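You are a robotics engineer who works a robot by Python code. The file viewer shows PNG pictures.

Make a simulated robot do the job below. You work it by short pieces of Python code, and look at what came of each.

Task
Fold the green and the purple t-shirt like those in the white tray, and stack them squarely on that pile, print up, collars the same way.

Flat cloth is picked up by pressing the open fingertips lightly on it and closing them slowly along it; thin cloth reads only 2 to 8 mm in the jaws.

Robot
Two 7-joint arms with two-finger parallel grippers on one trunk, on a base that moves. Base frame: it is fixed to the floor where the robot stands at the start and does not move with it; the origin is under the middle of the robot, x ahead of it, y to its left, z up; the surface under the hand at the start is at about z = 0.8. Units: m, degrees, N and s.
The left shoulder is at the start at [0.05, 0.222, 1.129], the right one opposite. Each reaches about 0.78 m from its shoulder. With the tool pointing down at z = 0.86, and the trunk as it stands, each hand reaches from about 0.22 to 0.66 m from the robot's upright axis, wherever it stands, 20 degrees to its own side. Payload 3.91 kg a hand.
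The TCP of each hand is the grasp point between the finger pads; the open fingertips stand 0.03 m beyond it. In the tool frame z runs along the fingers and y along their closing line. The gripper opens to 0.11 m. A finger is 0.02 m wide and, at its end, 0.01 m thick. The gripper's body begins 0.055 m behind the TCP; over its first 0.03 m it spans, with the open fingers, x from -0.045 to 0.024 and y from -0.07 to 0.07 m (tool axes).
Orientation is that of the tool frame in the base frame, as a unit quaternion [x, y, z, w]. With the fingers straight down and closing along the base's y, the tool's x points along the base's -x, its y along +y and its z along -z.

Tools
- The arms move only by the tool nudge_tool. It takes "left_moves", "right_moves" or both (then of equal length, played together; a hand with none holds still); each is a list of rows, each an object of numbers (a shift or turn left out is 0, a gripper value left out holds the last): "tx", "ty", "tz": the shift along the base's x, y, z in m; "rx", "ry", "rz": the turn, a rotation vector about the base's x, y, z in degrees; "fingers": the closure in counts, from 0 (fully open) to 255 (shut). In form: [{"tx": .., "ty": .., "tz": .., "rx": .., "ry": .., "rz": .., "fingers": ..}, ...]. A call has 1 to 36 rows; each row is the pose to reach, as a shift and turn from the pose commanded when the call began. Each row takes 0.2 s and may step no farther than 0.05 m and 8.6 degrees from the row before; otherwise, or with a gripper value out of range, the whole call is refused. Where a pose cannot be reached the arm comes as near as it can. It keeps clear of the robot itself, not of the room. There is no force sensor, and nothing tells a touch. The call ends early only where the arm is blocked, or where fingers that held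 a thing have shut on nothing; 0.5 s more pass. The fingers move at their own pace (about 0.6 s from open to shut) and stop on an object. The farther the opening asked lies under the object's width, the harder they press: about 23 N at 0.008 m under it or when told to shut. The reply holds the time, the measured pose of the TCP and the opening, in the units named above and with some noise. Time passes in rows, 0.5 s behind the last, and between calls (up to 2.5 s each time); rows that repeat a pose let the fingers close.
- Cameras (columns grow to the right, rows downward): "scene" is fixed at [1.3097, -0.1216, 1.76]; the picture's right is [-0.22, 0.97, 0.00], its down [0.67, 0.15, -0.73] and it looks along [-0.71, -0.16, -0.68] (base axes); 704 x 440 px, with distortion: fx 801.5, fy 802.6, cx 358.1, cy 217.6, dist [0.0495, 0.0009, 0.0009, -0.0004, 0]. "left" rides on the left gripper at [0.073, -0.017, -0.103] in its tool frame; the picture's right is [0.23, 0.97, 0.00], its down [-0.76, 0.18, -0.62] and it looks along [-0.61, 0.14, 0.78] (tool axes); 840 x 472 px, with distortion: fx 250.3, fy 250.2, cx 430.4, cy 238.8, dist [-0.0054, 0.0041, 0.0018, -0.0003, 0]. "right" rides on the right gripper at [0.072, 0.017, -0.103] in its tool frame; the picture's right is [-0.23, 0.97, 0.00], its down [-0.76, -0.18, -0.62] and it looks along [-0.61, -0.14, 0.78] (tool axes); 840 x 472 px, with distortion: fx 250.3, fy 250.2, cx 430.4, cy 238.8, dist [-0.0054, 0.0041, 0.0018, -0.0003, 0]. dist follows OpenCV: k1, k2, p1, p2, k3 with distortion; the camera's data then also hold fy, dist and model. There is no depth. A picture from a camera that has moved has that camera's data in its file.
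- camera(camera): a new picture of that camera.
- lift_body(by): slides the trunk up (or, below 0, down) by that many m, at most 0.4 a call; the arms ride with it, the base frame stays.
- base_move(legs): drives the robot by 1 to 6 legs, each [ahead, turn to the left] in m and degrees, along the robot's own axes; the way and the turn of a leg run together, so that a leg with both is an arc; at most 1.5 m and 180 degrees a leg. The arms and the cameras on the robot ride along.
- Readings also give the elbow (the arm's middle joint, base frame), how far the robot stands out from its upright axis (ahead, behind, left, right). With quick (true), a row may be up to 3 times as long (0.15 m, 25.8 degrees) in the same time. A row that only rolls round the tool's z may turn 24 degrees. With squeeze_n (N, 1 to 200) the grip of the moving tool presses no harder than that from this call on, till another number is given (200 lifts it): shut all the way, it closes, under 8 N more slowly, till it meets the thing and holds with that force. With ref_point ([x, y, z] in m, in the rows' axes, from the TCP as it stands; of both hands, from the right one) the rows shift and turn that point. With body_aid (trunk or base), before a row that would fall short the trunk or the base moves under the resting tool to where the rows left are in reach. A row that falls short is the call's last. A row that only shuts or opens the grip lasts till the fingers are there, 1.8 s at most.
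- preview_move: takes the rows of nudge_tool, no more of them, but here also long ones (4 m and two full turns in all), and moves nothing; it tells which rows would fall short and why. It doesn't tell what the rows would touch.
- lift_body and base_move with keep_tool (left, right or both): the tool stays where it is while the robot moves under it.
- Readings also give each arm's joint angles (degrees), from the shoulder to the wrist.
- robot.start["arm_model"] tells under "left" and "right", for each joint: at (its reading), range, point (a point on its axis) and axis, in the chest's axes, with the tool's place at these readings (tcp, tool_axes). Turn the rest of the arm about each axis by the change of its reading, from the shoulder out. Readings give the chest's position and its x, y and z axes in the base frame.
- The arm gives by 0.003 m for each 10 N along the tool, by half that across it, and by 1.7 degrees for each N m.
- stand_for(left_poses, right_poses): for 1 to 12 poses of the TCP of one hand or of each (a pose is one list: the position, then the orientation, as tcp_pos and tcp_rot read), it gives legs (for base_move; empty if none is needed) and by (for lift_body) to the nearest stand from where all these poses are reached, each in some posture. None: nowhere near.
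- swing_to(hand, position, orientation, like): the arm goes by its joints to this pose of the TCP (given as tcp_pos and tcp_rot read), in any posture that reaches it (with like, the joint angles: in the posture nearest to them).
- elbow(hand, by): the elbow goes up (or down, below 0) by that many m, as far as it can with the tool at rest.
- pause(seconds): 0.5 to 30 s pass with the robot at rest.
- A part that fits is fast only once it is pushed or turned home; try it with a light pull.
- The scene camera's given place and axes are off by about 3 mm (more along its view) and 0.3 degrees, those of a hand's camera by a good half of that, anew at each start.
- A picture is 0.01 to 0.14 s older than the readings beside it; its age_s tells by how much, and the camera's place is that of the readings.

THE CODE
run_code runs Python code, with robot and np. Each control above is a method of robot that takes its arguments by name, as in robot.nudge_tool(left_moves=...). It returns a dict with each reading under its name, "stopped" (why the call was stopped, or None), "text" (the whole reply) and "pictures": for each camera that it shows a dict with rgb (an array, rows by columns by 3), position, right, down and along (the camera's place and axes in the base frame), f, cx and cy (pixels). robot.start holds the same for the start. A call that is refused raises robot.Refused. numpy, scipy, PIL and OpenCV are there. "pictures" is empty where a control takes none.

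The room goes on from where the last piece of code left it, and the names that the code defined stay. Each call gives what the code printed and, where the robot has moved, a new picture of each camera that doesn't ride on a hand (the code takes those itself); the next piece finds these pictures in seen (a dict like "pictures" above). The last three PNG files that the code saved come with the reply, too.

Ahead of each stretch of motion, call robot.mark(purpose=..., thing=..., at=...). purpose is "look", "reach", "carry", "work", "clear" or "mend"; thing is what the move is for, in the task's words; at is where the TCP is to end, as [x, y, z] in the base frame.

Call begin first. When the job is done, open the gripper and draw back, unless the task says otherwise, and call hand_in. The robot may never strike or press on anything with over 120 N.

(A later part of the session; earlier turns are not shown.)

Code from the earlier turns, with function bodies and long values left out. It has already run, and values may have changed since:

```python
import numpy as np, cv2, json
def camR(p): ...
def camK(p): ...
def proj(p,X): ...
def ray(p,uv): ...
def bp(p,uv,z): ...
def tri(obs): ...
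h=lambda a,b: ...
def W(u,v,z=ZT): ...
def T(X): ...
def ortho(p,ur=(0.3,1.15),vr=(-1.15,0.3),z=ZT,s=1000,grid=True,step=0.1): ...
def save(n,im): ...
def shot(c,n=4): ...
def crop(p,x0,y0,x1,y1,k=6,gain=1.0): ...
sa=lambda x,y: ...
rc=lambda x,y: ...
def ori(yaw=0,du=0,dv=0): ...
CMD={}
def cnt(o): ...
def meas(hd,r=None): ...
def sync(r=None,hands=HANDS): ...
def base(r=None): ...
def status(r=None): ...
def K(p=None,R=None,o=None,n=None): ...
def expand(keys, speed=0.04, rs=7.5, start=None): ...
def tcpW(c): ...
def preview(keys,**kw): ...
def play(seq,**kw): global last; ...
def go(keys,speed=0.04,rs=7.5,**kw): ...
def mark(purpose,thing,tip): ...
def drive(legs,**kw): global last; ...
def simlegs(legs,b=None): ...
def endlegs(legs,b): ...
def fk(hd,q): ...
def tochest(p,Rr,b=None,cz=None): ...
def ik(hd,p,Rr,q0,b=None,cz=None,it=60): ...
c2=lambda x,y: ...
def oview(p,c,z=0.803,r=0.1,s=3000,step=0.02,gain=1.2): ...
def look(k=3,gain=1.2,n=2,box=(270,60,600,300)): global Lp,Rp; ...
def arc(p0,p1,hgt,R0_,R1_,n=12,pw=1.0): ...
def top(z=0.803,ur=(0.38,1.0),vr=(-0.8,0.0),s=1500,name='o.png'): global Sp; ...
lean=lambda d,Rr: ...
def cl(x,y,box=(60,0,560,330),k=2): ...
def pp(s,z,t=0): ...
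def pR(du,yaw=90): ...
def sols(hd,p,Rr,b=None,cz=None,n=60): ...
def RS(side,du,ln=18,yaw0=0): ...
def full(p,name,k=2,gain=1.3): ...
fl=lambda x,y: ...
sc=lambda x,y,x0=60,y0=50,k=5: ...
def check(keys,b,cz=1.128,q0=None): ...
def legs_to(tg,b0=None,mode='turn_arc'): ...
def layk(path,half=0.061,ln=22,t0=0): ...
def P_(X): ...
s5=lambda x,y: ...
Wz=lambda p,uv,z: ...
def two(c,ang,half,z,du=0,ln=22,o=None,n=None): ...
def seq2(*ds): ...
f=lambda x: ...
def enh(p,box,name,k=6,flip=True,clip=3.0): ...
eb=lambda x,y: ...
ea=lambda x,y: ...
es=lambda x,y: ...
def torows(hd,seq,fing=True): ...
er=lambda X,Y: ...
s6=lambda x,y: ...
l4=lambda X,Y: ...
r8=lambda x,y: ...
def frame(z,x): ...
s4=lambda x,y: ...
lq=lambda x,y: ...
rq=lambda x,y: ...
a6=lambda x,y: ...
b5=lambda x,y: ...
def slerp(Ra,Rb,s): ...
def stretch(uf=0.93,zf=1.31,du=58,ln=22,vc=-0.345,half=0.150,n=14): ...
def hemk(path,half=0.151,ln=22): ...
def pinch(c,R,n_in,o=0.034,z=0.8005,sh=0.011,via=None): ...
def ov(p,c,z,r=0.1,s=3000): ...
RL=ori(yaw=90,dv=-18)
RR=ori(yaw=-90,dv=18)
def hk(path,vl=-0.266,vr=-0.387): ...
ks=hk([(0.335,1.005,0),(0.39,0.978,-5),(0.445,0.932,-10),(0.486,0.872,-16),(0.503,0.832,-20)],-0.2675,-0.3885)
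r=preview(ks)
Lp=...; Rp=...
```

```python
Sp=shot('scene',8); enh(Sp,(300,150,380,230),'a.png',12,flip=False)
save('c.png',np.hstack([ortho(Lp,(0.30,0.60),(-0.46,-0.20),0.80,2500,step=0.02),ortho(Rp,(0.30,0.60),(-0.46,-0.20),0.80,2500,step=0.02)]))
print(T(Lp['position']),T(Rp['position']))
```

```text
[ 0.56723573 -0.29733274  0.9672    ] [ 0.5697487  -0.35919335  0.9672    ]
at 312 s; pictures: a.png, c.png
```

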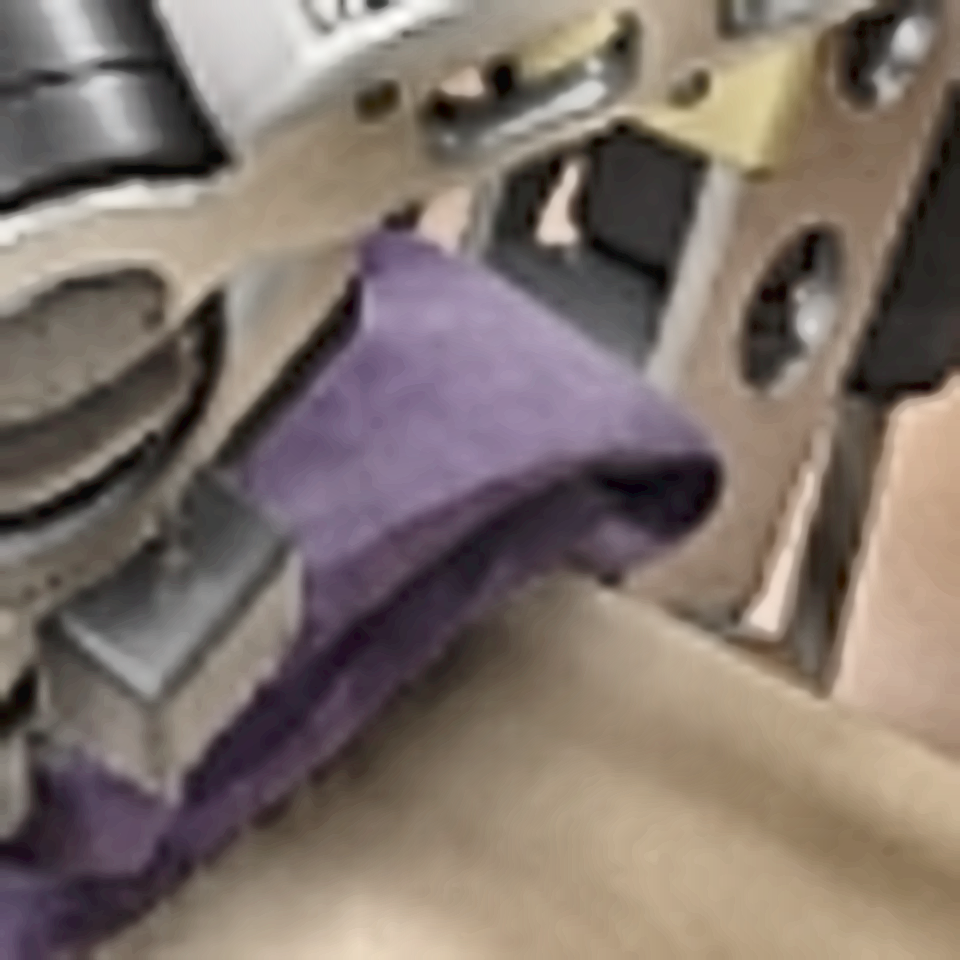

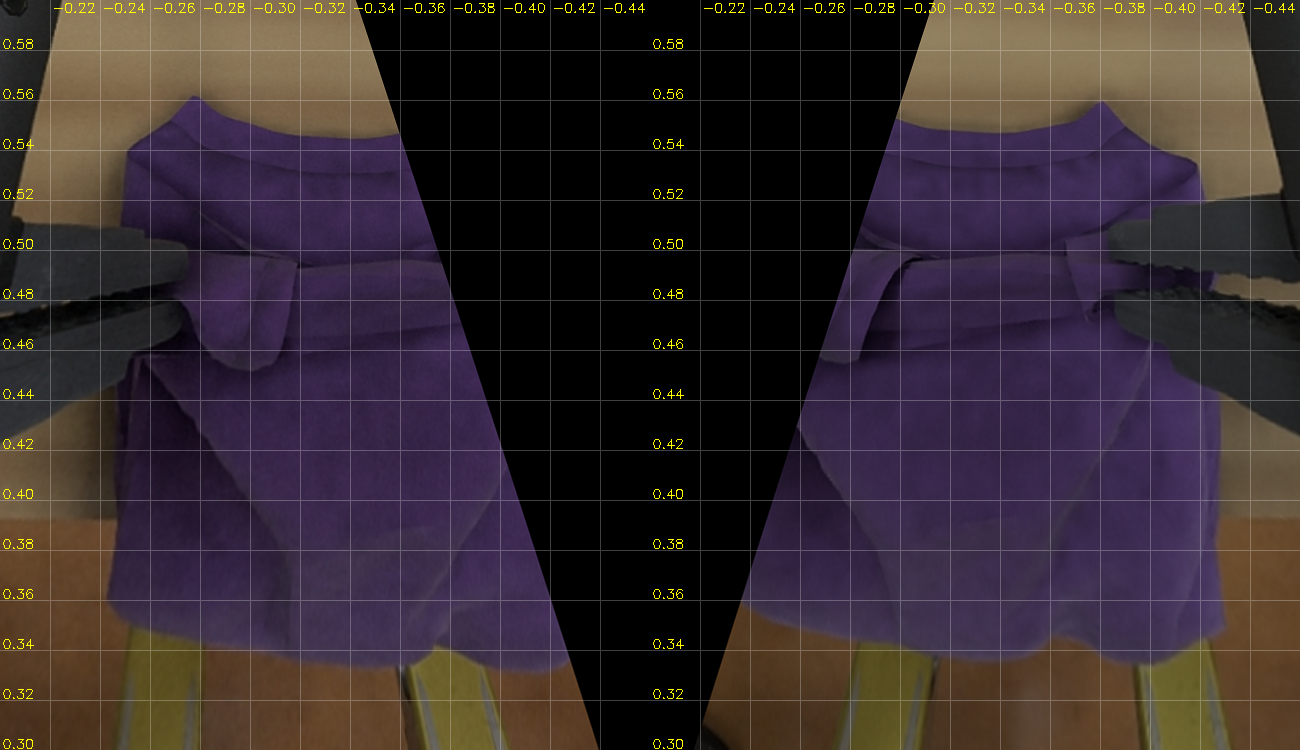

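```python
ks=hk([(0.487,0.836,-8,0.045,3),(0.487,0.829,-2,0.045,1),(0.53,0.825,0,0.045,2),(0.562,0.822,0,0.045,2),(0.565,0.87,0,0.045),(0.50,0.92,5,0.06)],-0.2675,-0.3885)
ks['left'][-1]=K((0.47,-0.20,0.93),ori(yaw=90,du=5,dv=-18),0.06)
ks['right'][-1]=K((0.47,-0.37,0.92),ori(yaw=-90,du=12,dv=12),0.06)
r=preview(ks)
if 'every row' in r['text']:
    mark('clear','purple t-shirt (let go and smooth the hem)',ks['right'][-1]['p'])
    go(ks); top(z=0.815,ur=(0.30,0.75),vr=(-0.6,-0.05),s=2000); Lp=shot('left',3); Rp=shot('right',3)
    save('c.png',np.hstack([ortho(Lp,(0.30,0.60),(-0.46,-0.20),0.815,2500,step=0.02),ortho(Rp,(0.30,0.60),(-0.46,-0.20),0.815,2500,step=0.02)]))
    enh(Sp,(210,130,380,260),'a.png',7,flip=False)
```

```text
rows 14 | every row is in reach
t 315.1 stopped None base [-0.006 -0.347  0.736] chest z 1.1262
left tip [ 0.4713 -0.2002  0.9305] err mm [ 1.3 -0.2  0.5] ang 0.2 open 0.0603 elbow [0.26 0.08 1.18] q [105.2, 45.1, -107.9, 99.5, -72.7, 64.3, -41.3]
right tip [ 0.4718 -0.3701  0.9191] err mm [ 1.8 -0.1 -0.9] ang 0.3 open 0.0595 elbow [ 0.32 -0.68  1.07] q [77.2, 26.0, -73.4, 100.2, -107.6, 87.6, -18.3]
at 315 s; pictures: scene, o.png, c.png, a.png
```

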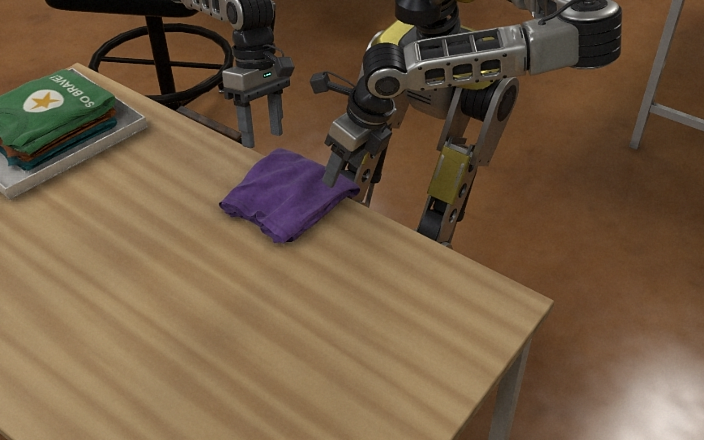

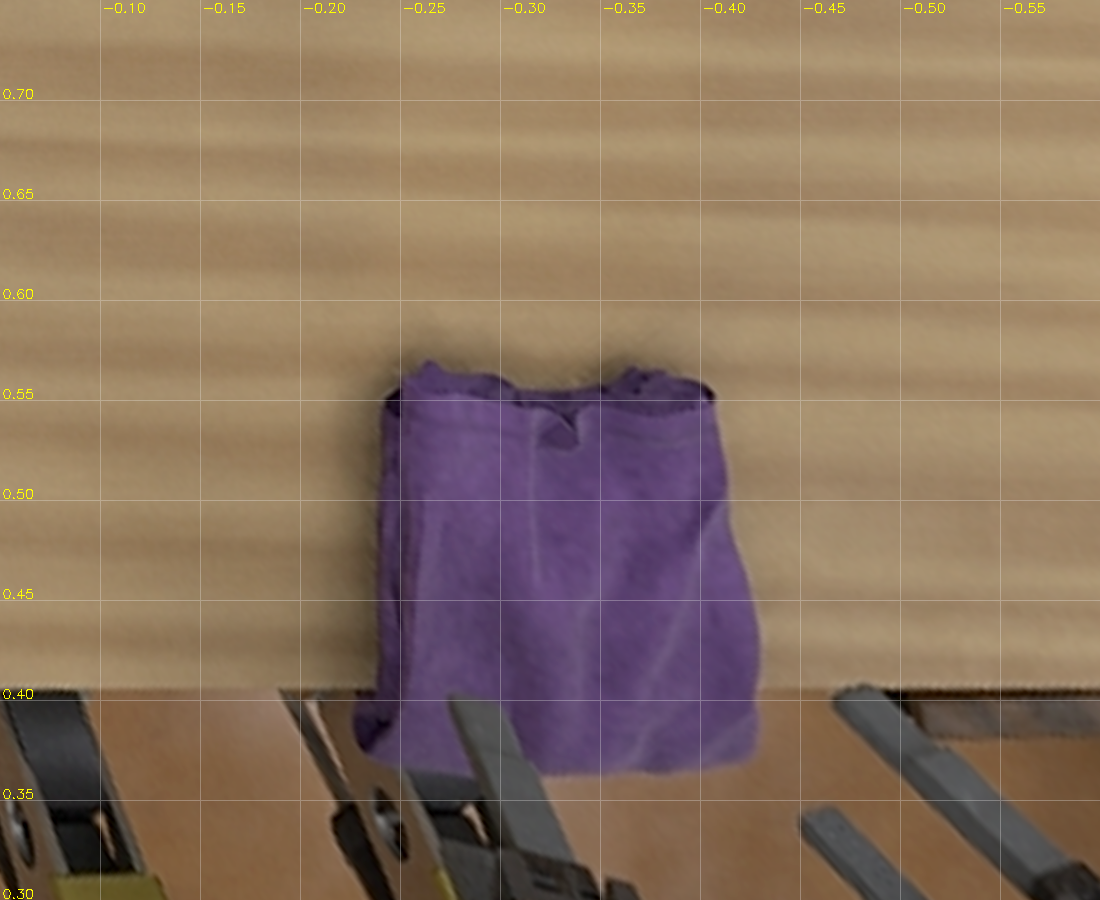

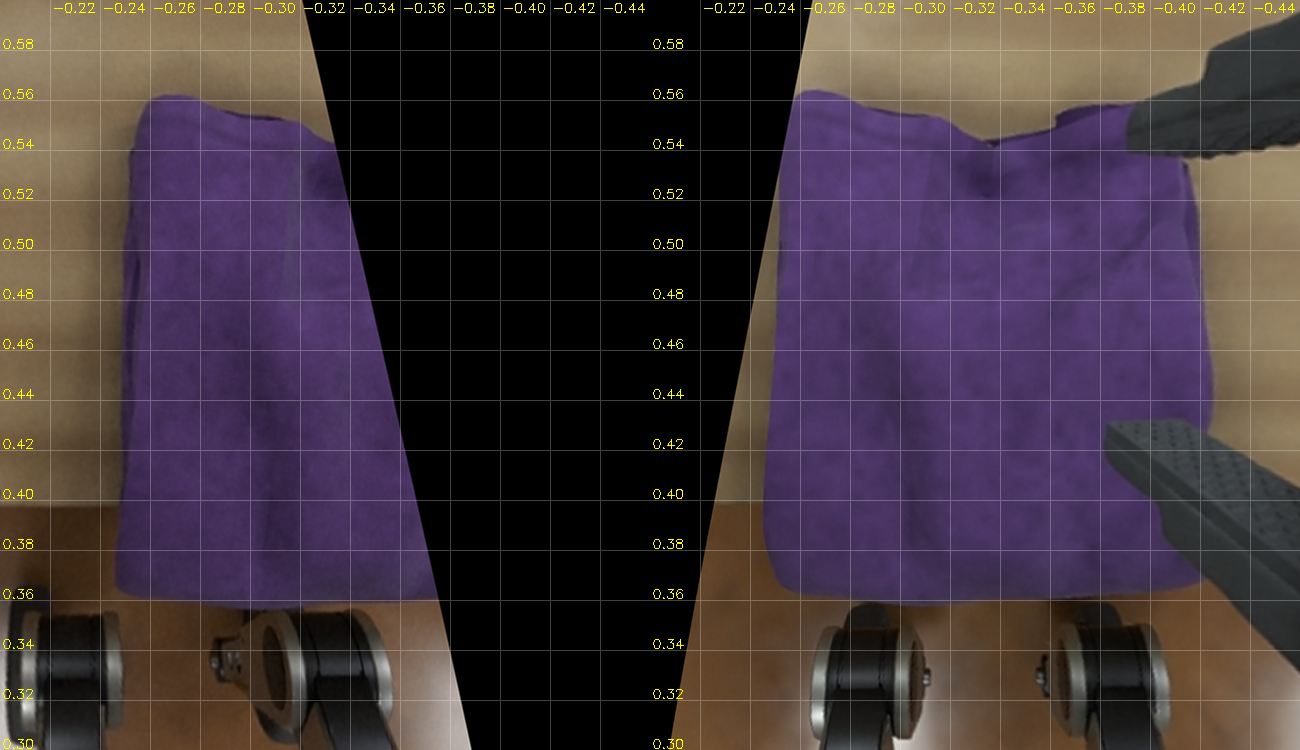

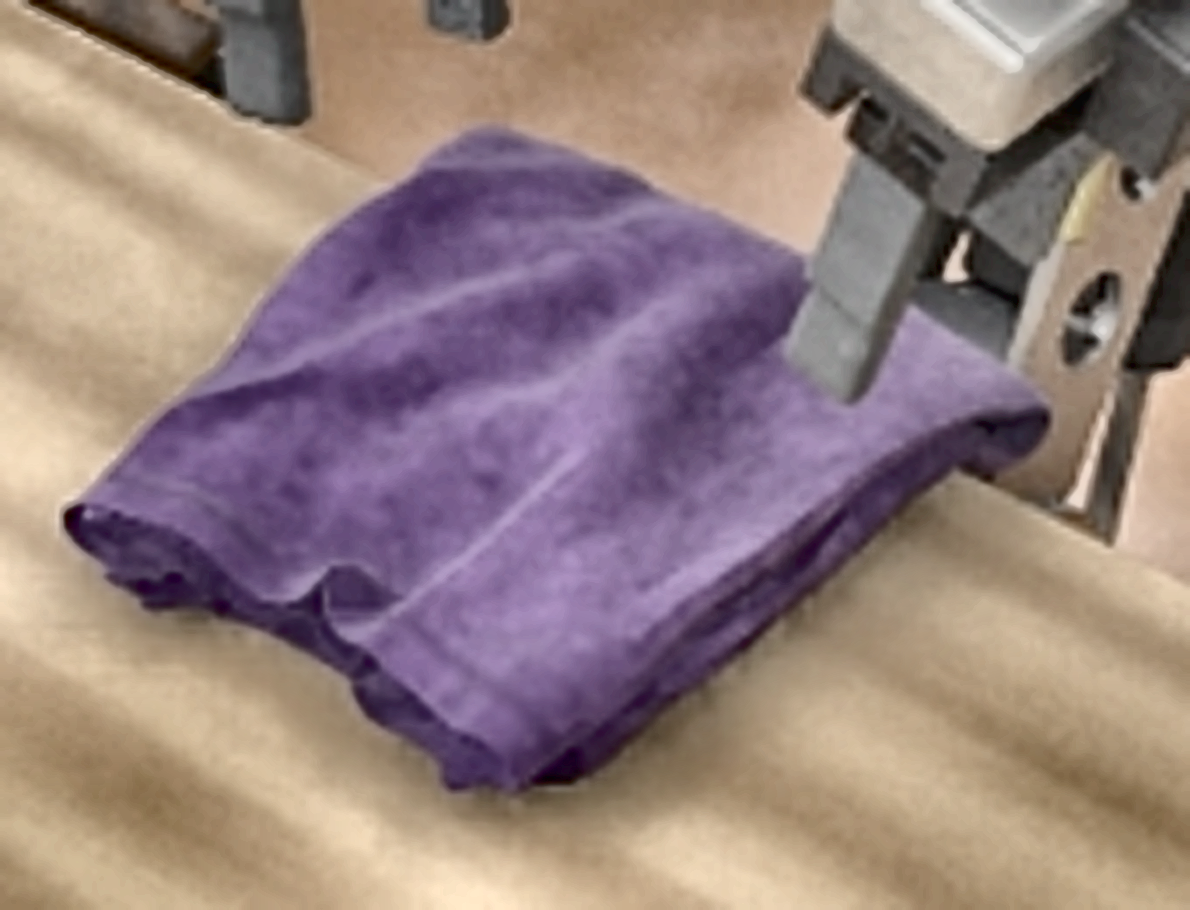

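```python
vc=-0.335
def RY(yaw,du): return ori(yaw=yaw,du=du)
kA={'right':[K((0.40,vc-0.01,0.885),RY(-90,32),0.07),K((0.362,vc,0.84),RY(-90,46),0.07),K((0.364,vc,0.811),RY(-90,52),0.07,2),K((0.388,vc,0.812),RY(-90,56),0.07,2)],
    'left':[K((0.44,-0.15,0.93),RS('left',12,18),0.06),K((0.42,-0.10,0.93),RS('left',18,20),0.06),K((0.41,-0.08,0.93),RS('left',22,20),0.06),K()]}
r=preview(kA)
for vs in (-0.38,-0.42,-0.46):
    kB={'right':[K((0.388,vc,0.812),RY(-90,56)),K((0.42,vc,0.88),RY(-90,42)),K((0.47,vc-0.02,0.97),RY(-90,22)),K((0.50,vc-0.04,1.06),RY(-90,0)),K((0.52,vs,1.06),RY(-150,3)),K((0.58,vs,1.06),RY(-210,12)),K((0.66,vs,1.05),RY(-270,26)),K((0.705,vs,1.015),RY(90,35)),K((0.60,vs,0.90),RY(90,35)),K((0.48,vs,0.83),RY(90,35)),K((0.39,vs,0.82),RY(90,30))]}
    print(vs,check(kB,base(),1.126))
    k2={hd:[K((u,vs+0.055*sg,z),RS(hd,t,22)) for u,z,t in [(0.368,0.85,36),(0.368,0.814,46),(0.392,0.813,52),(0.45,0.93,35),(0.54,1.06,24)]] for hd,sg in (('left',1),('right',-1))}
    print(vs,check(k2,base(),1.126))
```

```text
rows 10 | every row is in reach
-0.38 {'right': (np.float64(0.0001), array([63., 22., 24., 23.,  2., 10.,  2.]), np.float64(0.94))}
-0.38 {'left': (np.float64(0.045), array([ 36.,  17.,   2.,   9.,   2.,  44., 100.]), np.float64(1.11)), 'right': (np.float64(0.0182), array([44.,  2., 64.,  3.,  2.,  2., 54.]), np.float64(0.84))}
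-0.42 {'right': (np.float64(0.0001), array([63., 26., 24., 18.,  2., 10.,  2.]), np.float64(0.95))}
-0.42 {'left': (np.float64(0.0262), array([34., 11.,  2., 14.,  2., 45., 95.]), np.float64(1.11)), 'right': (np.float64(0.0002), array([48., 39., 67.,  2.,  2.,  2., 96.]), np.float64(0.85))}
-0.46 {'right': (np.float64(0.0001), array([63., 26., 24., 14.,  2., 10.,  2.]), np.float64(0.97))}
-0.46 {'left': (np.float64(0.008), array([33.,  5.,  2., 19.,  2., 47., 96.]), np.float64(1.12)), 'right': (np.float64(0.0002), array([ 50.,  55.,  69.,   3.,   2.,  10., 119.]), np.float64(0.92))}
at 315 s; pictures: scene
```

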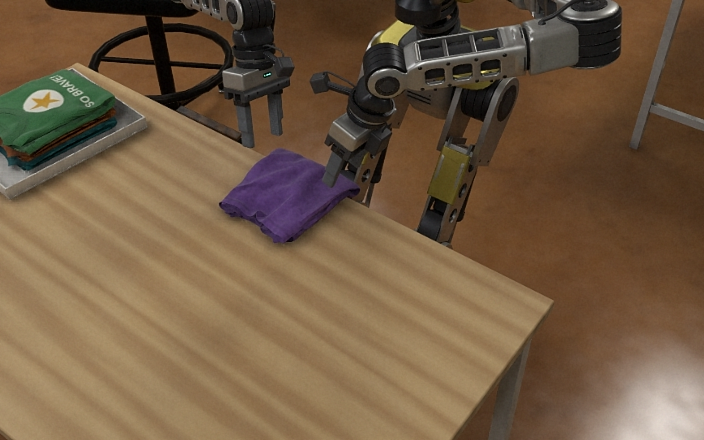

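```python
kA={'right':[K((0.40,vc-0.01,0.885),RY(-90,32),0.07),K((0.362,vc,0.84),RY(-90,46),0.07),K((0.364,vc,0.809),RY(-90,52),0.07,2),K((0.390,vc,0.810),RY(-90,56),0.07,2)],
    'left':[K((0.44,-0.15,0.93),RS('left',12,18),0.06),K((0.42,-0.10,0.93),RS('left',18,20),0.06),K((0.41,-0.08,0.93),RS('left',22,20),0.06),K()]}
mark('reach','purple t-shirt (the fold)',kA['right'][-1]['p'])
go(kA); look(); Sp=shot('scene',4); enh(Sp,(210,120,400,260),'a.png',6,flip=False)
```

```text
t 317.5 stopped None base [-0.006 -0.347  0.736] chest z 1.127
left tip [ 0.4109 -0.0806  0.9299] err mm [ 0.9 -0.6 -0.1] ang 0.2 open 0.0603 elbow [0.1  0.17 1.14] q [107.9, 80.6, -110.4, 123.2, -87.4, 57.1, -53.3]
right tip [ 0.3913 -0.3356  0.8093] err mm [ 1.3 -0.6 -0.7] ang 0.2 open 0.0694 elbow [ 0.34 -0.54  1.08] q [84.4, -1.4, -128.2, 116.5, -156.4, 98.7, 46.3]
at 317 s; pictures: scene, lr.png, a.png
```

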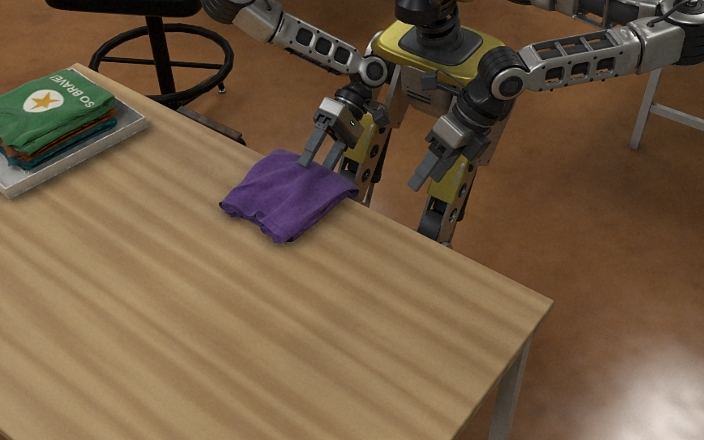

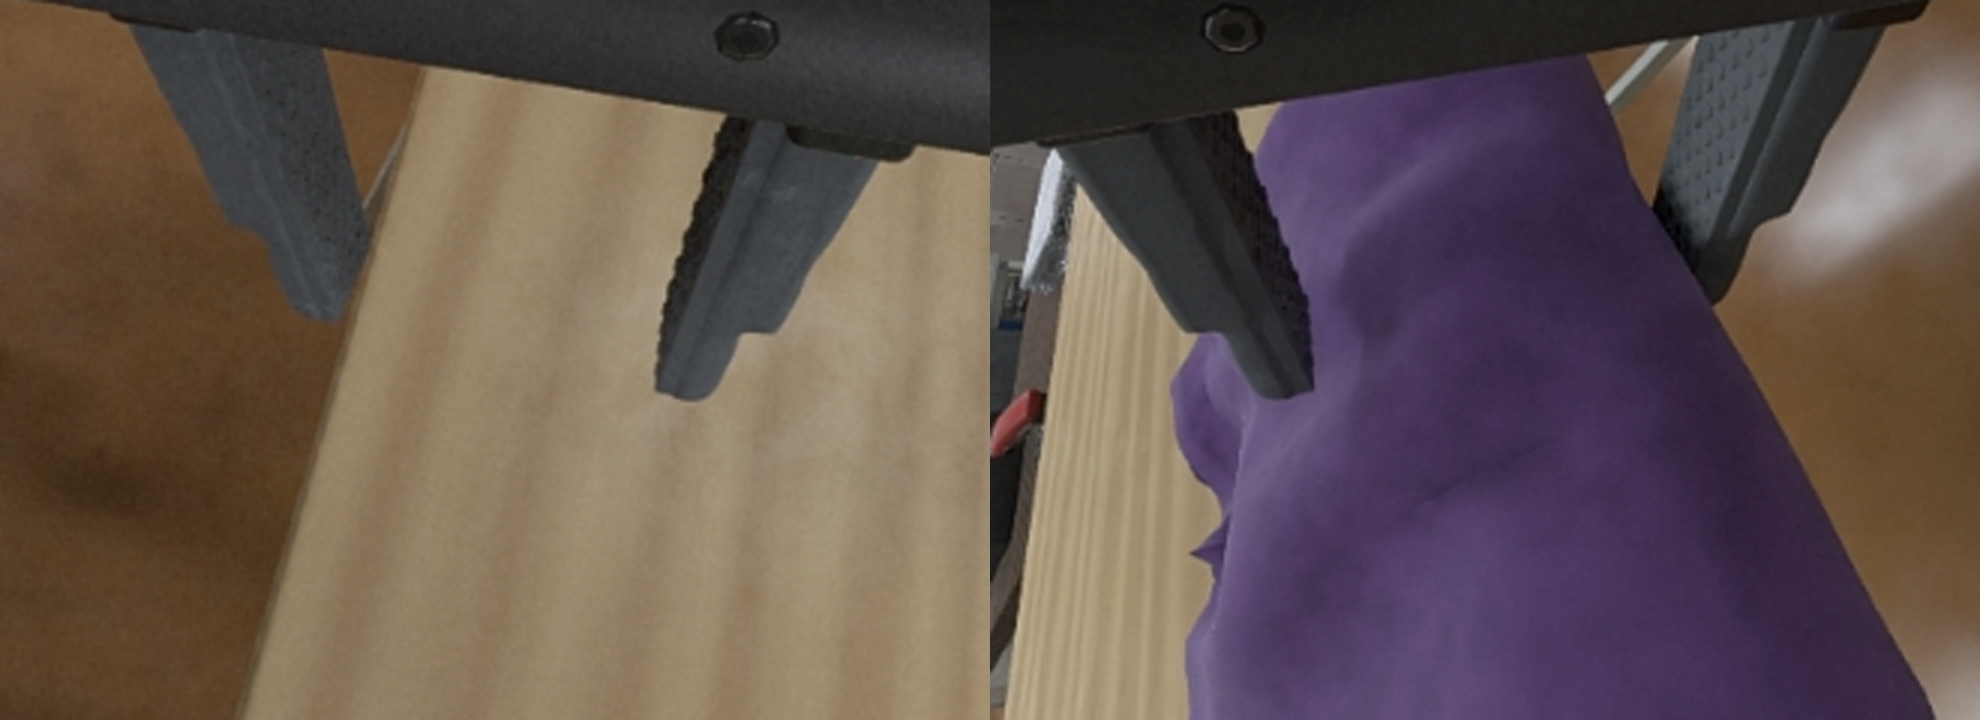

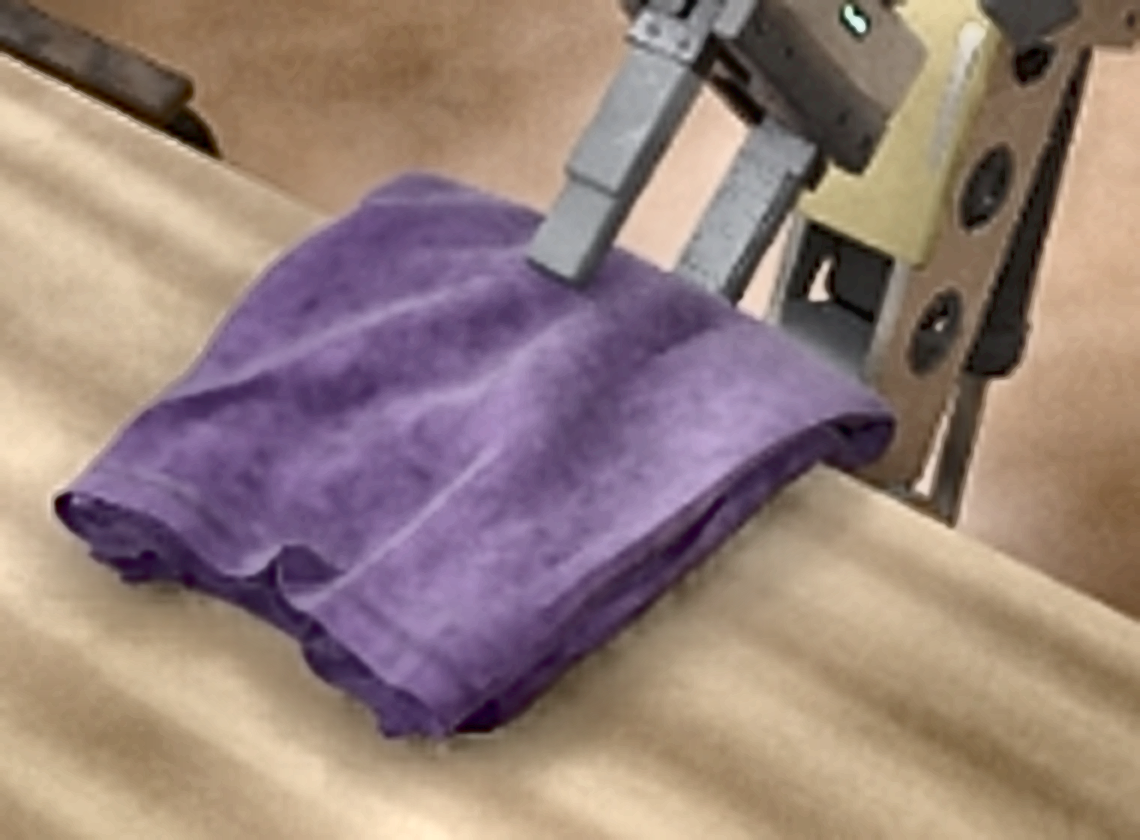

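```python
go({'right':[K((0.388,vc,0.808),None,0.035,2),K((0.390,vc,0.812),None,0.0,3),K(n=1)]}); look(); Sp=shot('scene',4); enh(Sp,(210,120,400,260),'a.png',6,flip=False)
```

```text
t 319.6 stopped None base [-0.006 -0.347  0.736] chest z 1.127
left tip [ 0.4109 -0.0805  0.9301] err mm [ 0.9 -0.5  0.1] ang 0.2 open 0.0603 elbow [0.1  0.17 1.14] q [107.9, 80.6, -110.4, 123.2, -87.4, 57.1, -53.3]
right tip [ 0.3892 -0.3352  0.8104] err mm [-0.8 -0.2 -1.6] ang 0.6 open 0.009 elbow [ 0.34 -0.54  1.09] q [84.5, -1.3, -127.8, 116.9, -155.9, 98.7, 46.0]
at 321 s; pictures: scene, lr.png, a.png
```

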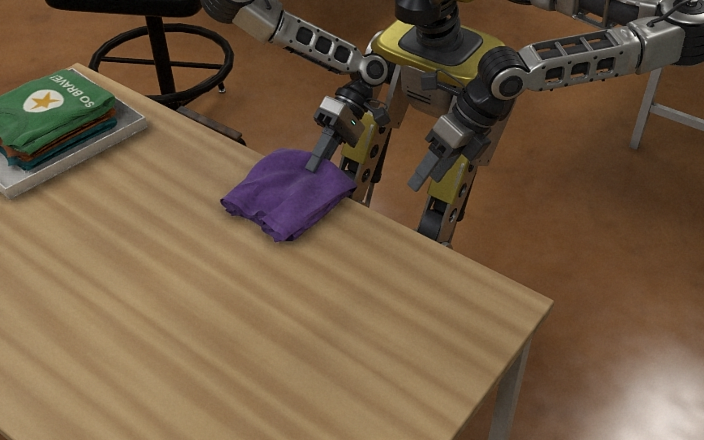

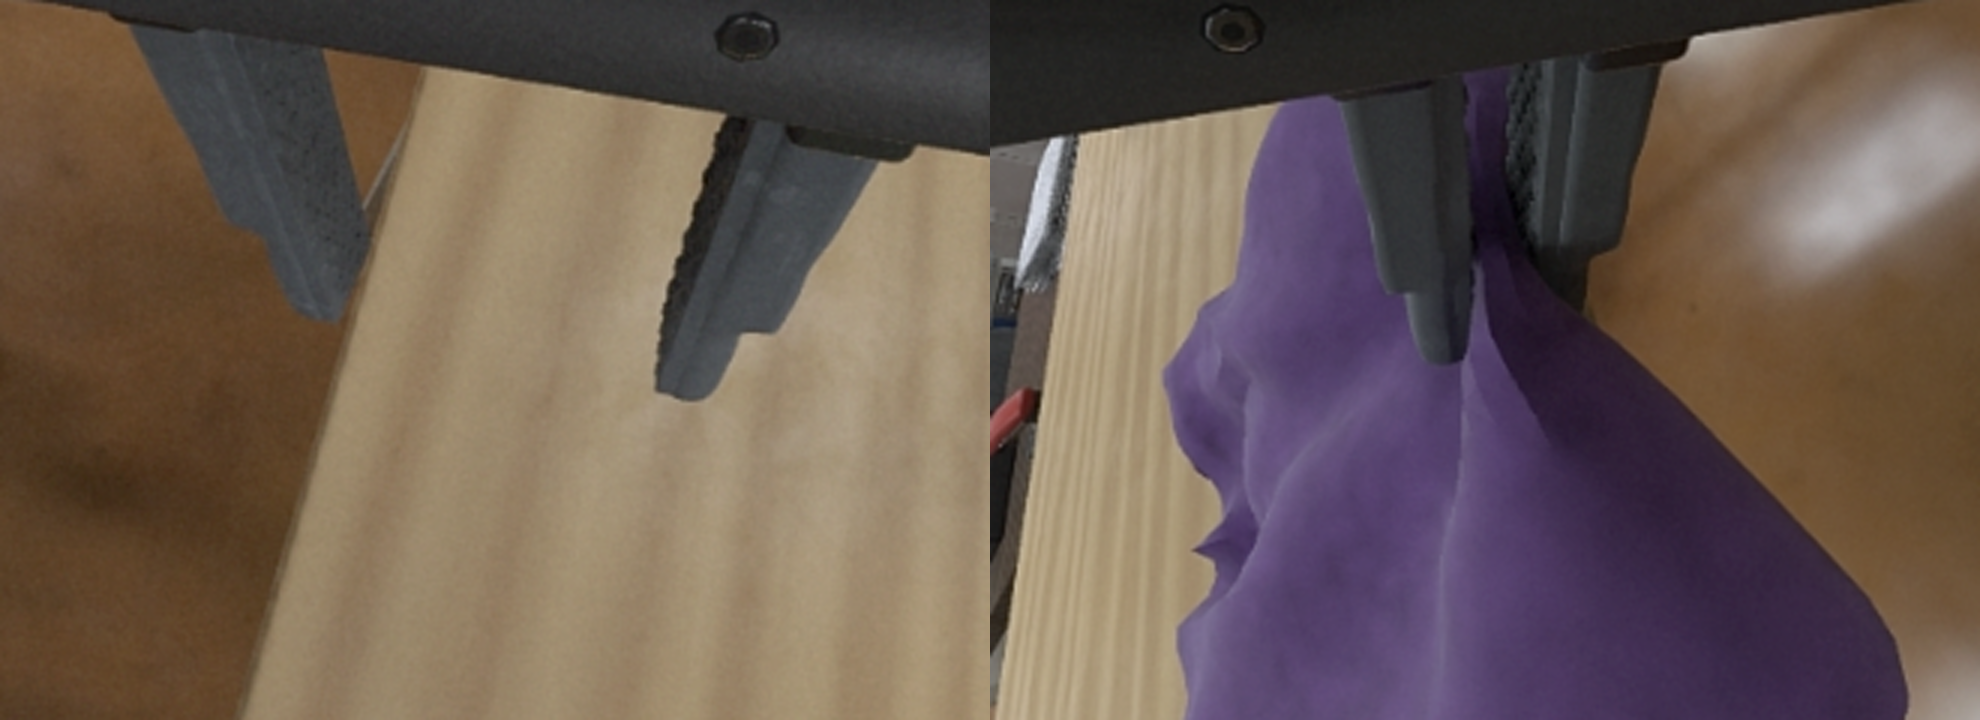

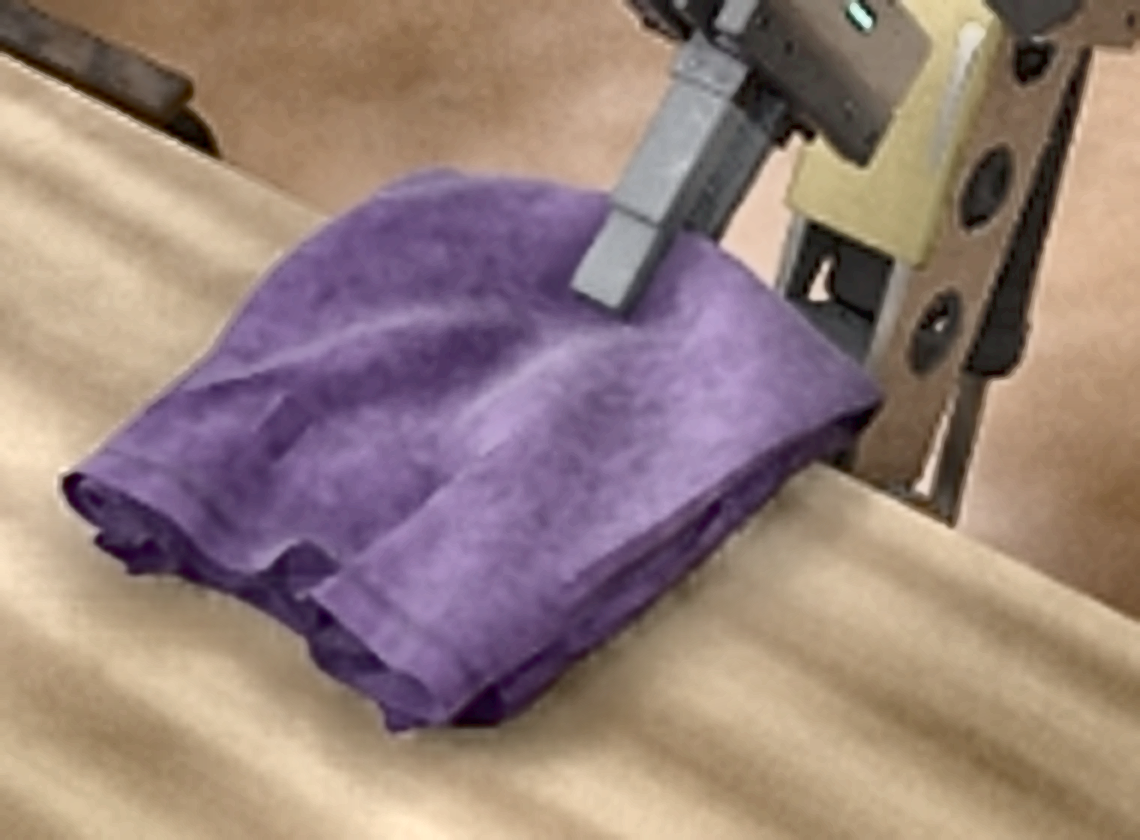

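```python
vs=-0.44
kB={'right':[K((0.415,vc,0.87),RY(-90,44)),K((0.465,vc-0.01,0.96),RY(-90,24)),K((0.505,vc-0.03,1.05),RY(-95,4)),K((0.53,-0.40,1.06),RY(-150,3)),K((0.57,-0.425,1.06),RY(-210,10)),K((0.63,vs,1.055),RY(-270,22))]}
r=preview(kB,rs=8.3)
if 'every row' in r['text']:
    mark('carry','purple t-shirt (turn it print up)',kB['right'][-1]['p'])
    go(kB,rs=8.3); Sp=shot('scene',2); Lp=shot('left',2); Rp=shot('right',2); save('s.png',crop(Sp,0,0,400,300,3,1.3)); full(Rp,'r.png'); save('l.png',crop(Lp,0,0,840,472,2,1.3)[::-1,::-1])
```

```text
rows 31 | every row is in reach
t 330.3 stopped None base [-0.006 -0.347  0.736] chest z 1.1266
left tip [ 0.4111 -0.0805  0.9299] err mm [ 1.1 -0.5 -0.1] ang 0.2 open 0.0603 elbow [0.1  0.17 1.14] q [108.0, 80.6, -110.3, 123.2, -87.4, 57.2, -53.3]
right tip [ 0.6313 -0.4398  1.0543] err mm [ 1.3  0.2 -0.7] ang 0.2 open 0.0069 elbow [ 0.33 -0.62  1.22] q [110.0, 14.9, -100.9, 57.8, -85.6, 79.4, 133.6]
at 331 s; pictures: scene, s.png, r.png, l.png
```

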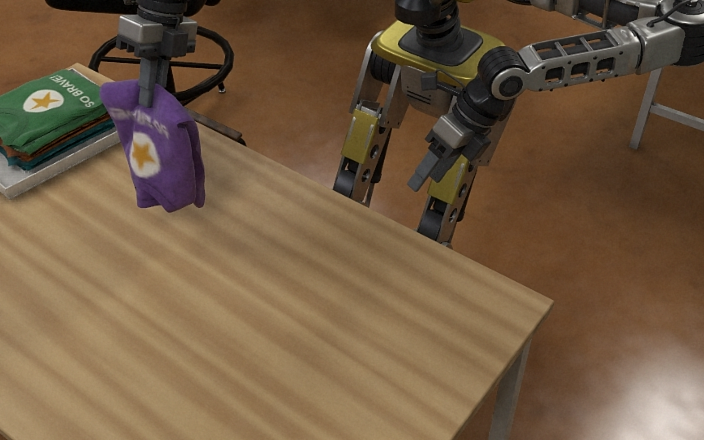

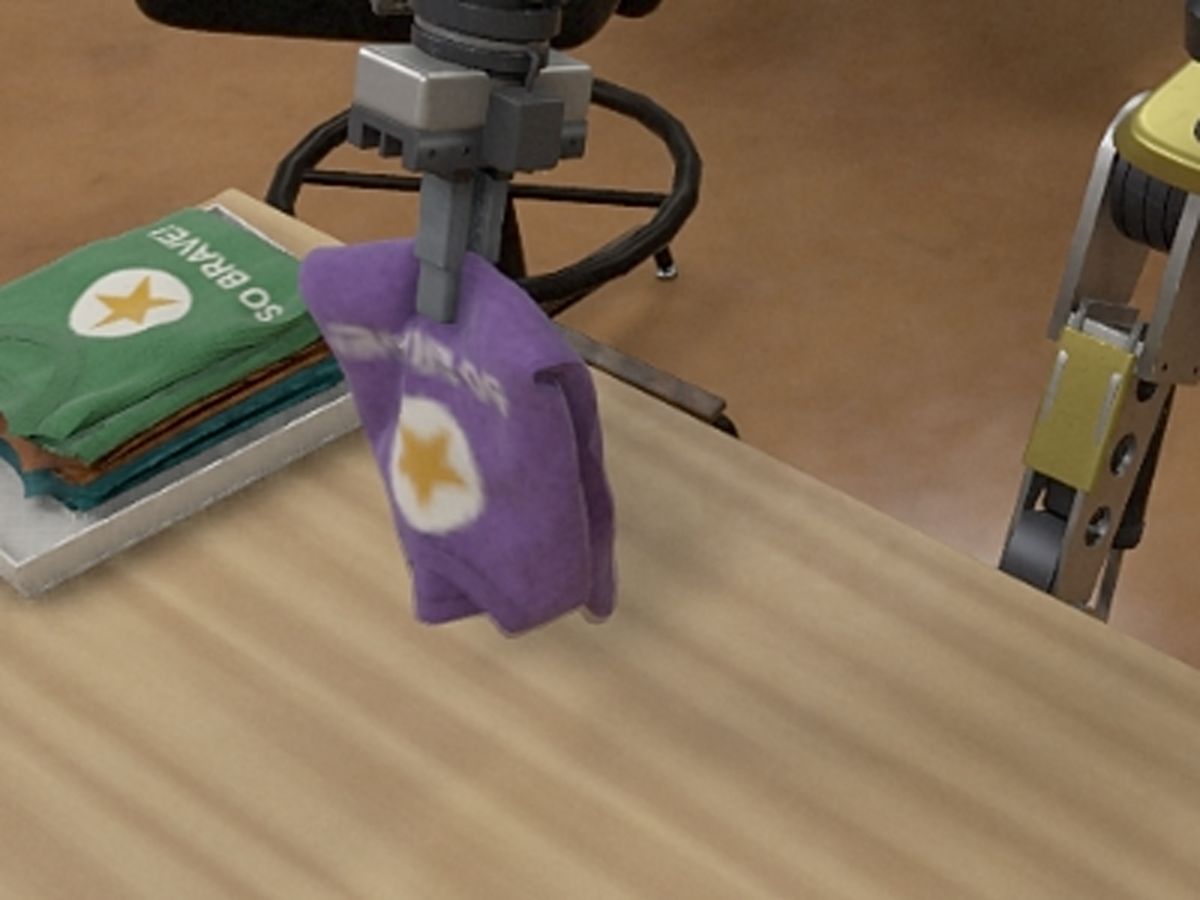

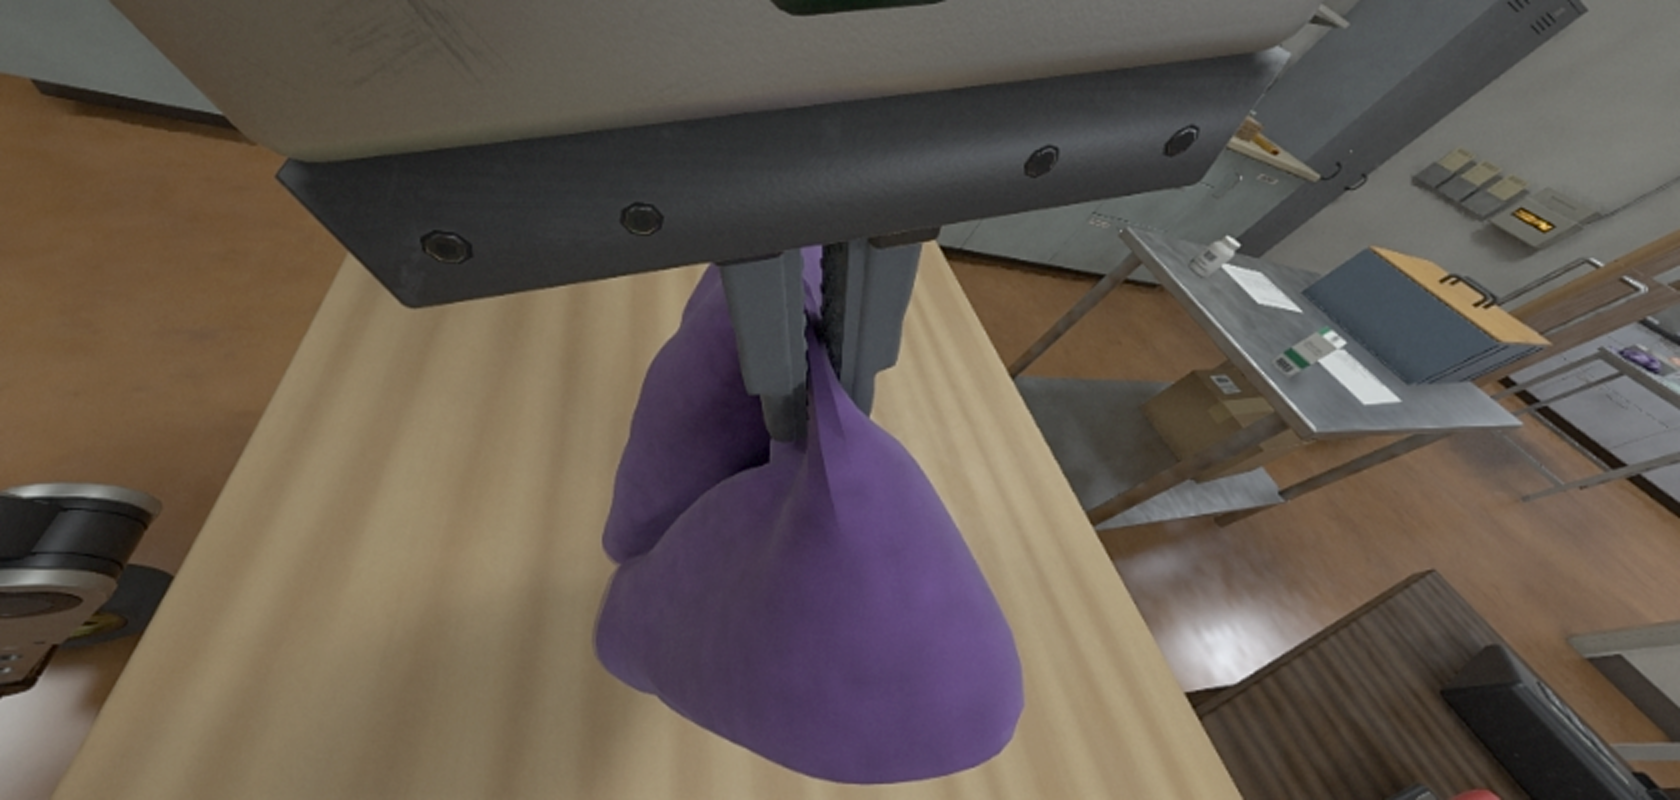

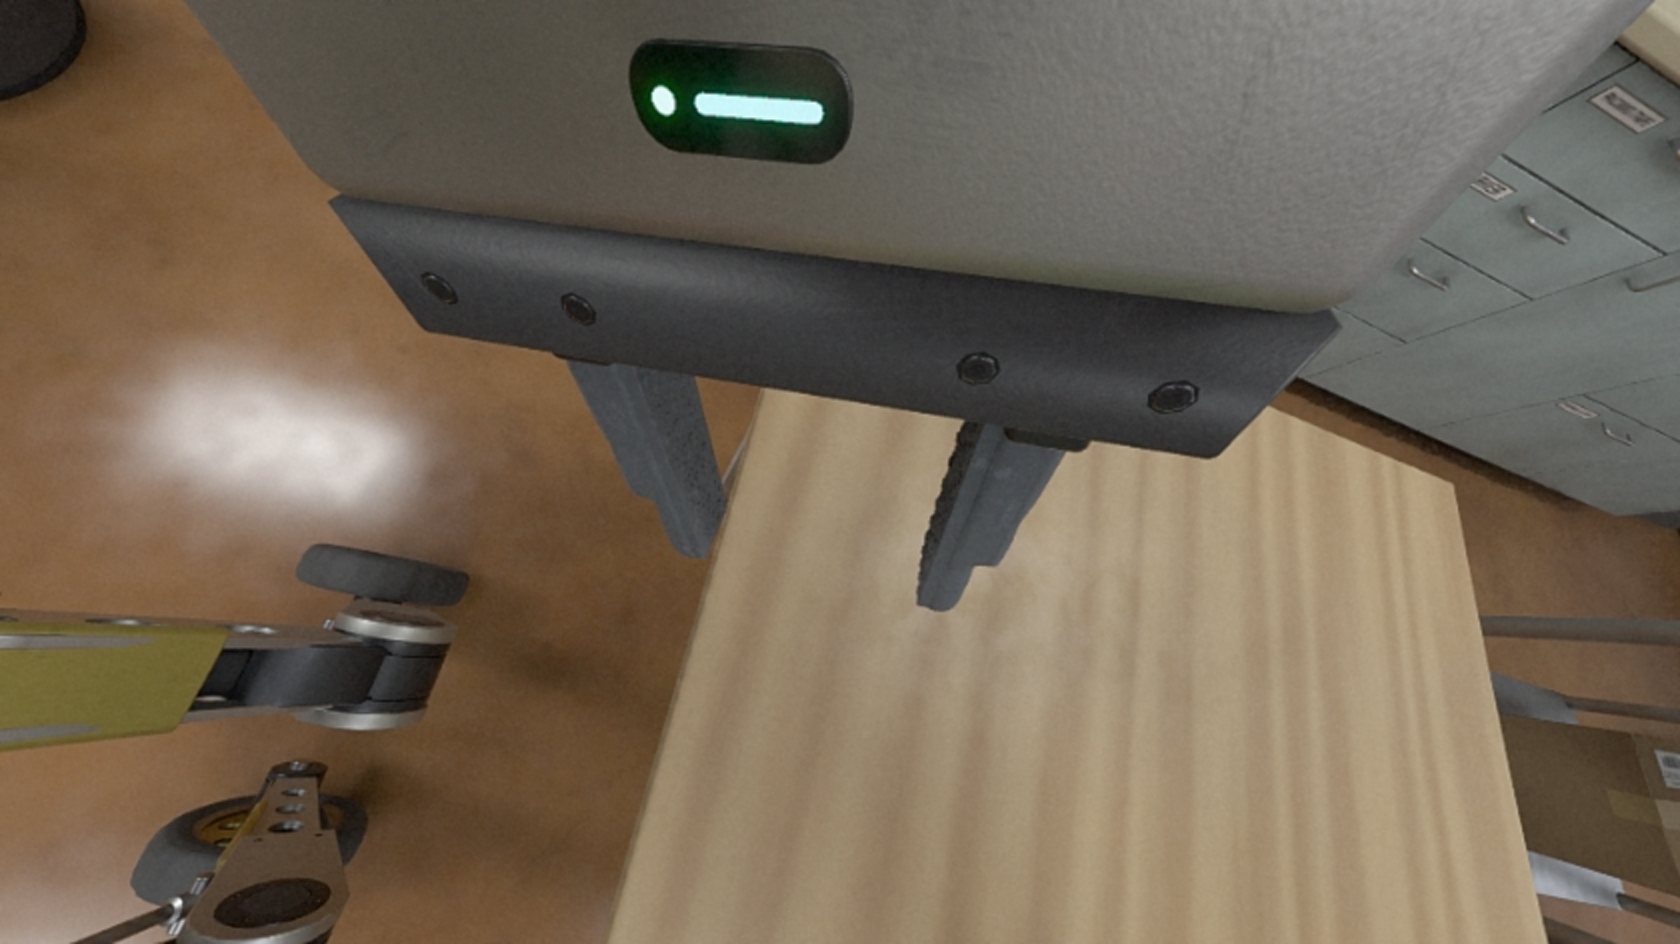

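```python
vs=-0.38
kC={'right':[K((0.70,vs-0.01,1.015),RY(90,35)),K((0.695,vs,0.985),RY(90,35)),K((0.655,vs,0.955),RY(90,35)),K((0.60,vs,0.905),RY(90,35)),K((0.54,vs,0.858),RY(90,35)),K((0.48,vs,0.832),RY(90,35)),K((0.39,vs,0.82),RY(90,32))]}
r=preview(kC)
if 'every row' in r['text']:
    mark('carry','purple t-shirt (lay it flat, print up)',kC['right'][-1]['p'])
    go(kC); top(z=0.818,ur=(0.30,0.75),vr=(-0.65,-0.1),s=2000); enh(Sp,(170,110,370,260),'a.png',6,flip=False); Rp=shot('right',2); full(Rp,'r.png')
```

```text
rows 15 | every row is in reach
t 335.6 stopped None base [-0.006 -0.347  0.736] chest z 1.1266
left tip [ 0.4112 -0.0806  0.9301] err mm [ 1.2 -0.6  0.1] ang 0.2 open 0.0603 elbow [0.1  0.17 1.14] q [108.0, 80.6, -110.3, 123.2, -87.3, 57.2, -53.3]
right tip [ 0.3915 -0.3805  0.8197] err mm [ 1.5 -0.5 -0.3] ang 0.5 open 0.0069 elbow [ 0.26 -0.66  0.94] q [47.7, 22.7, -76.4, 122.6, -159.2, 103.5, 172.8]
at 337 s; pictures: scene, o.png, a.png, r.png
```

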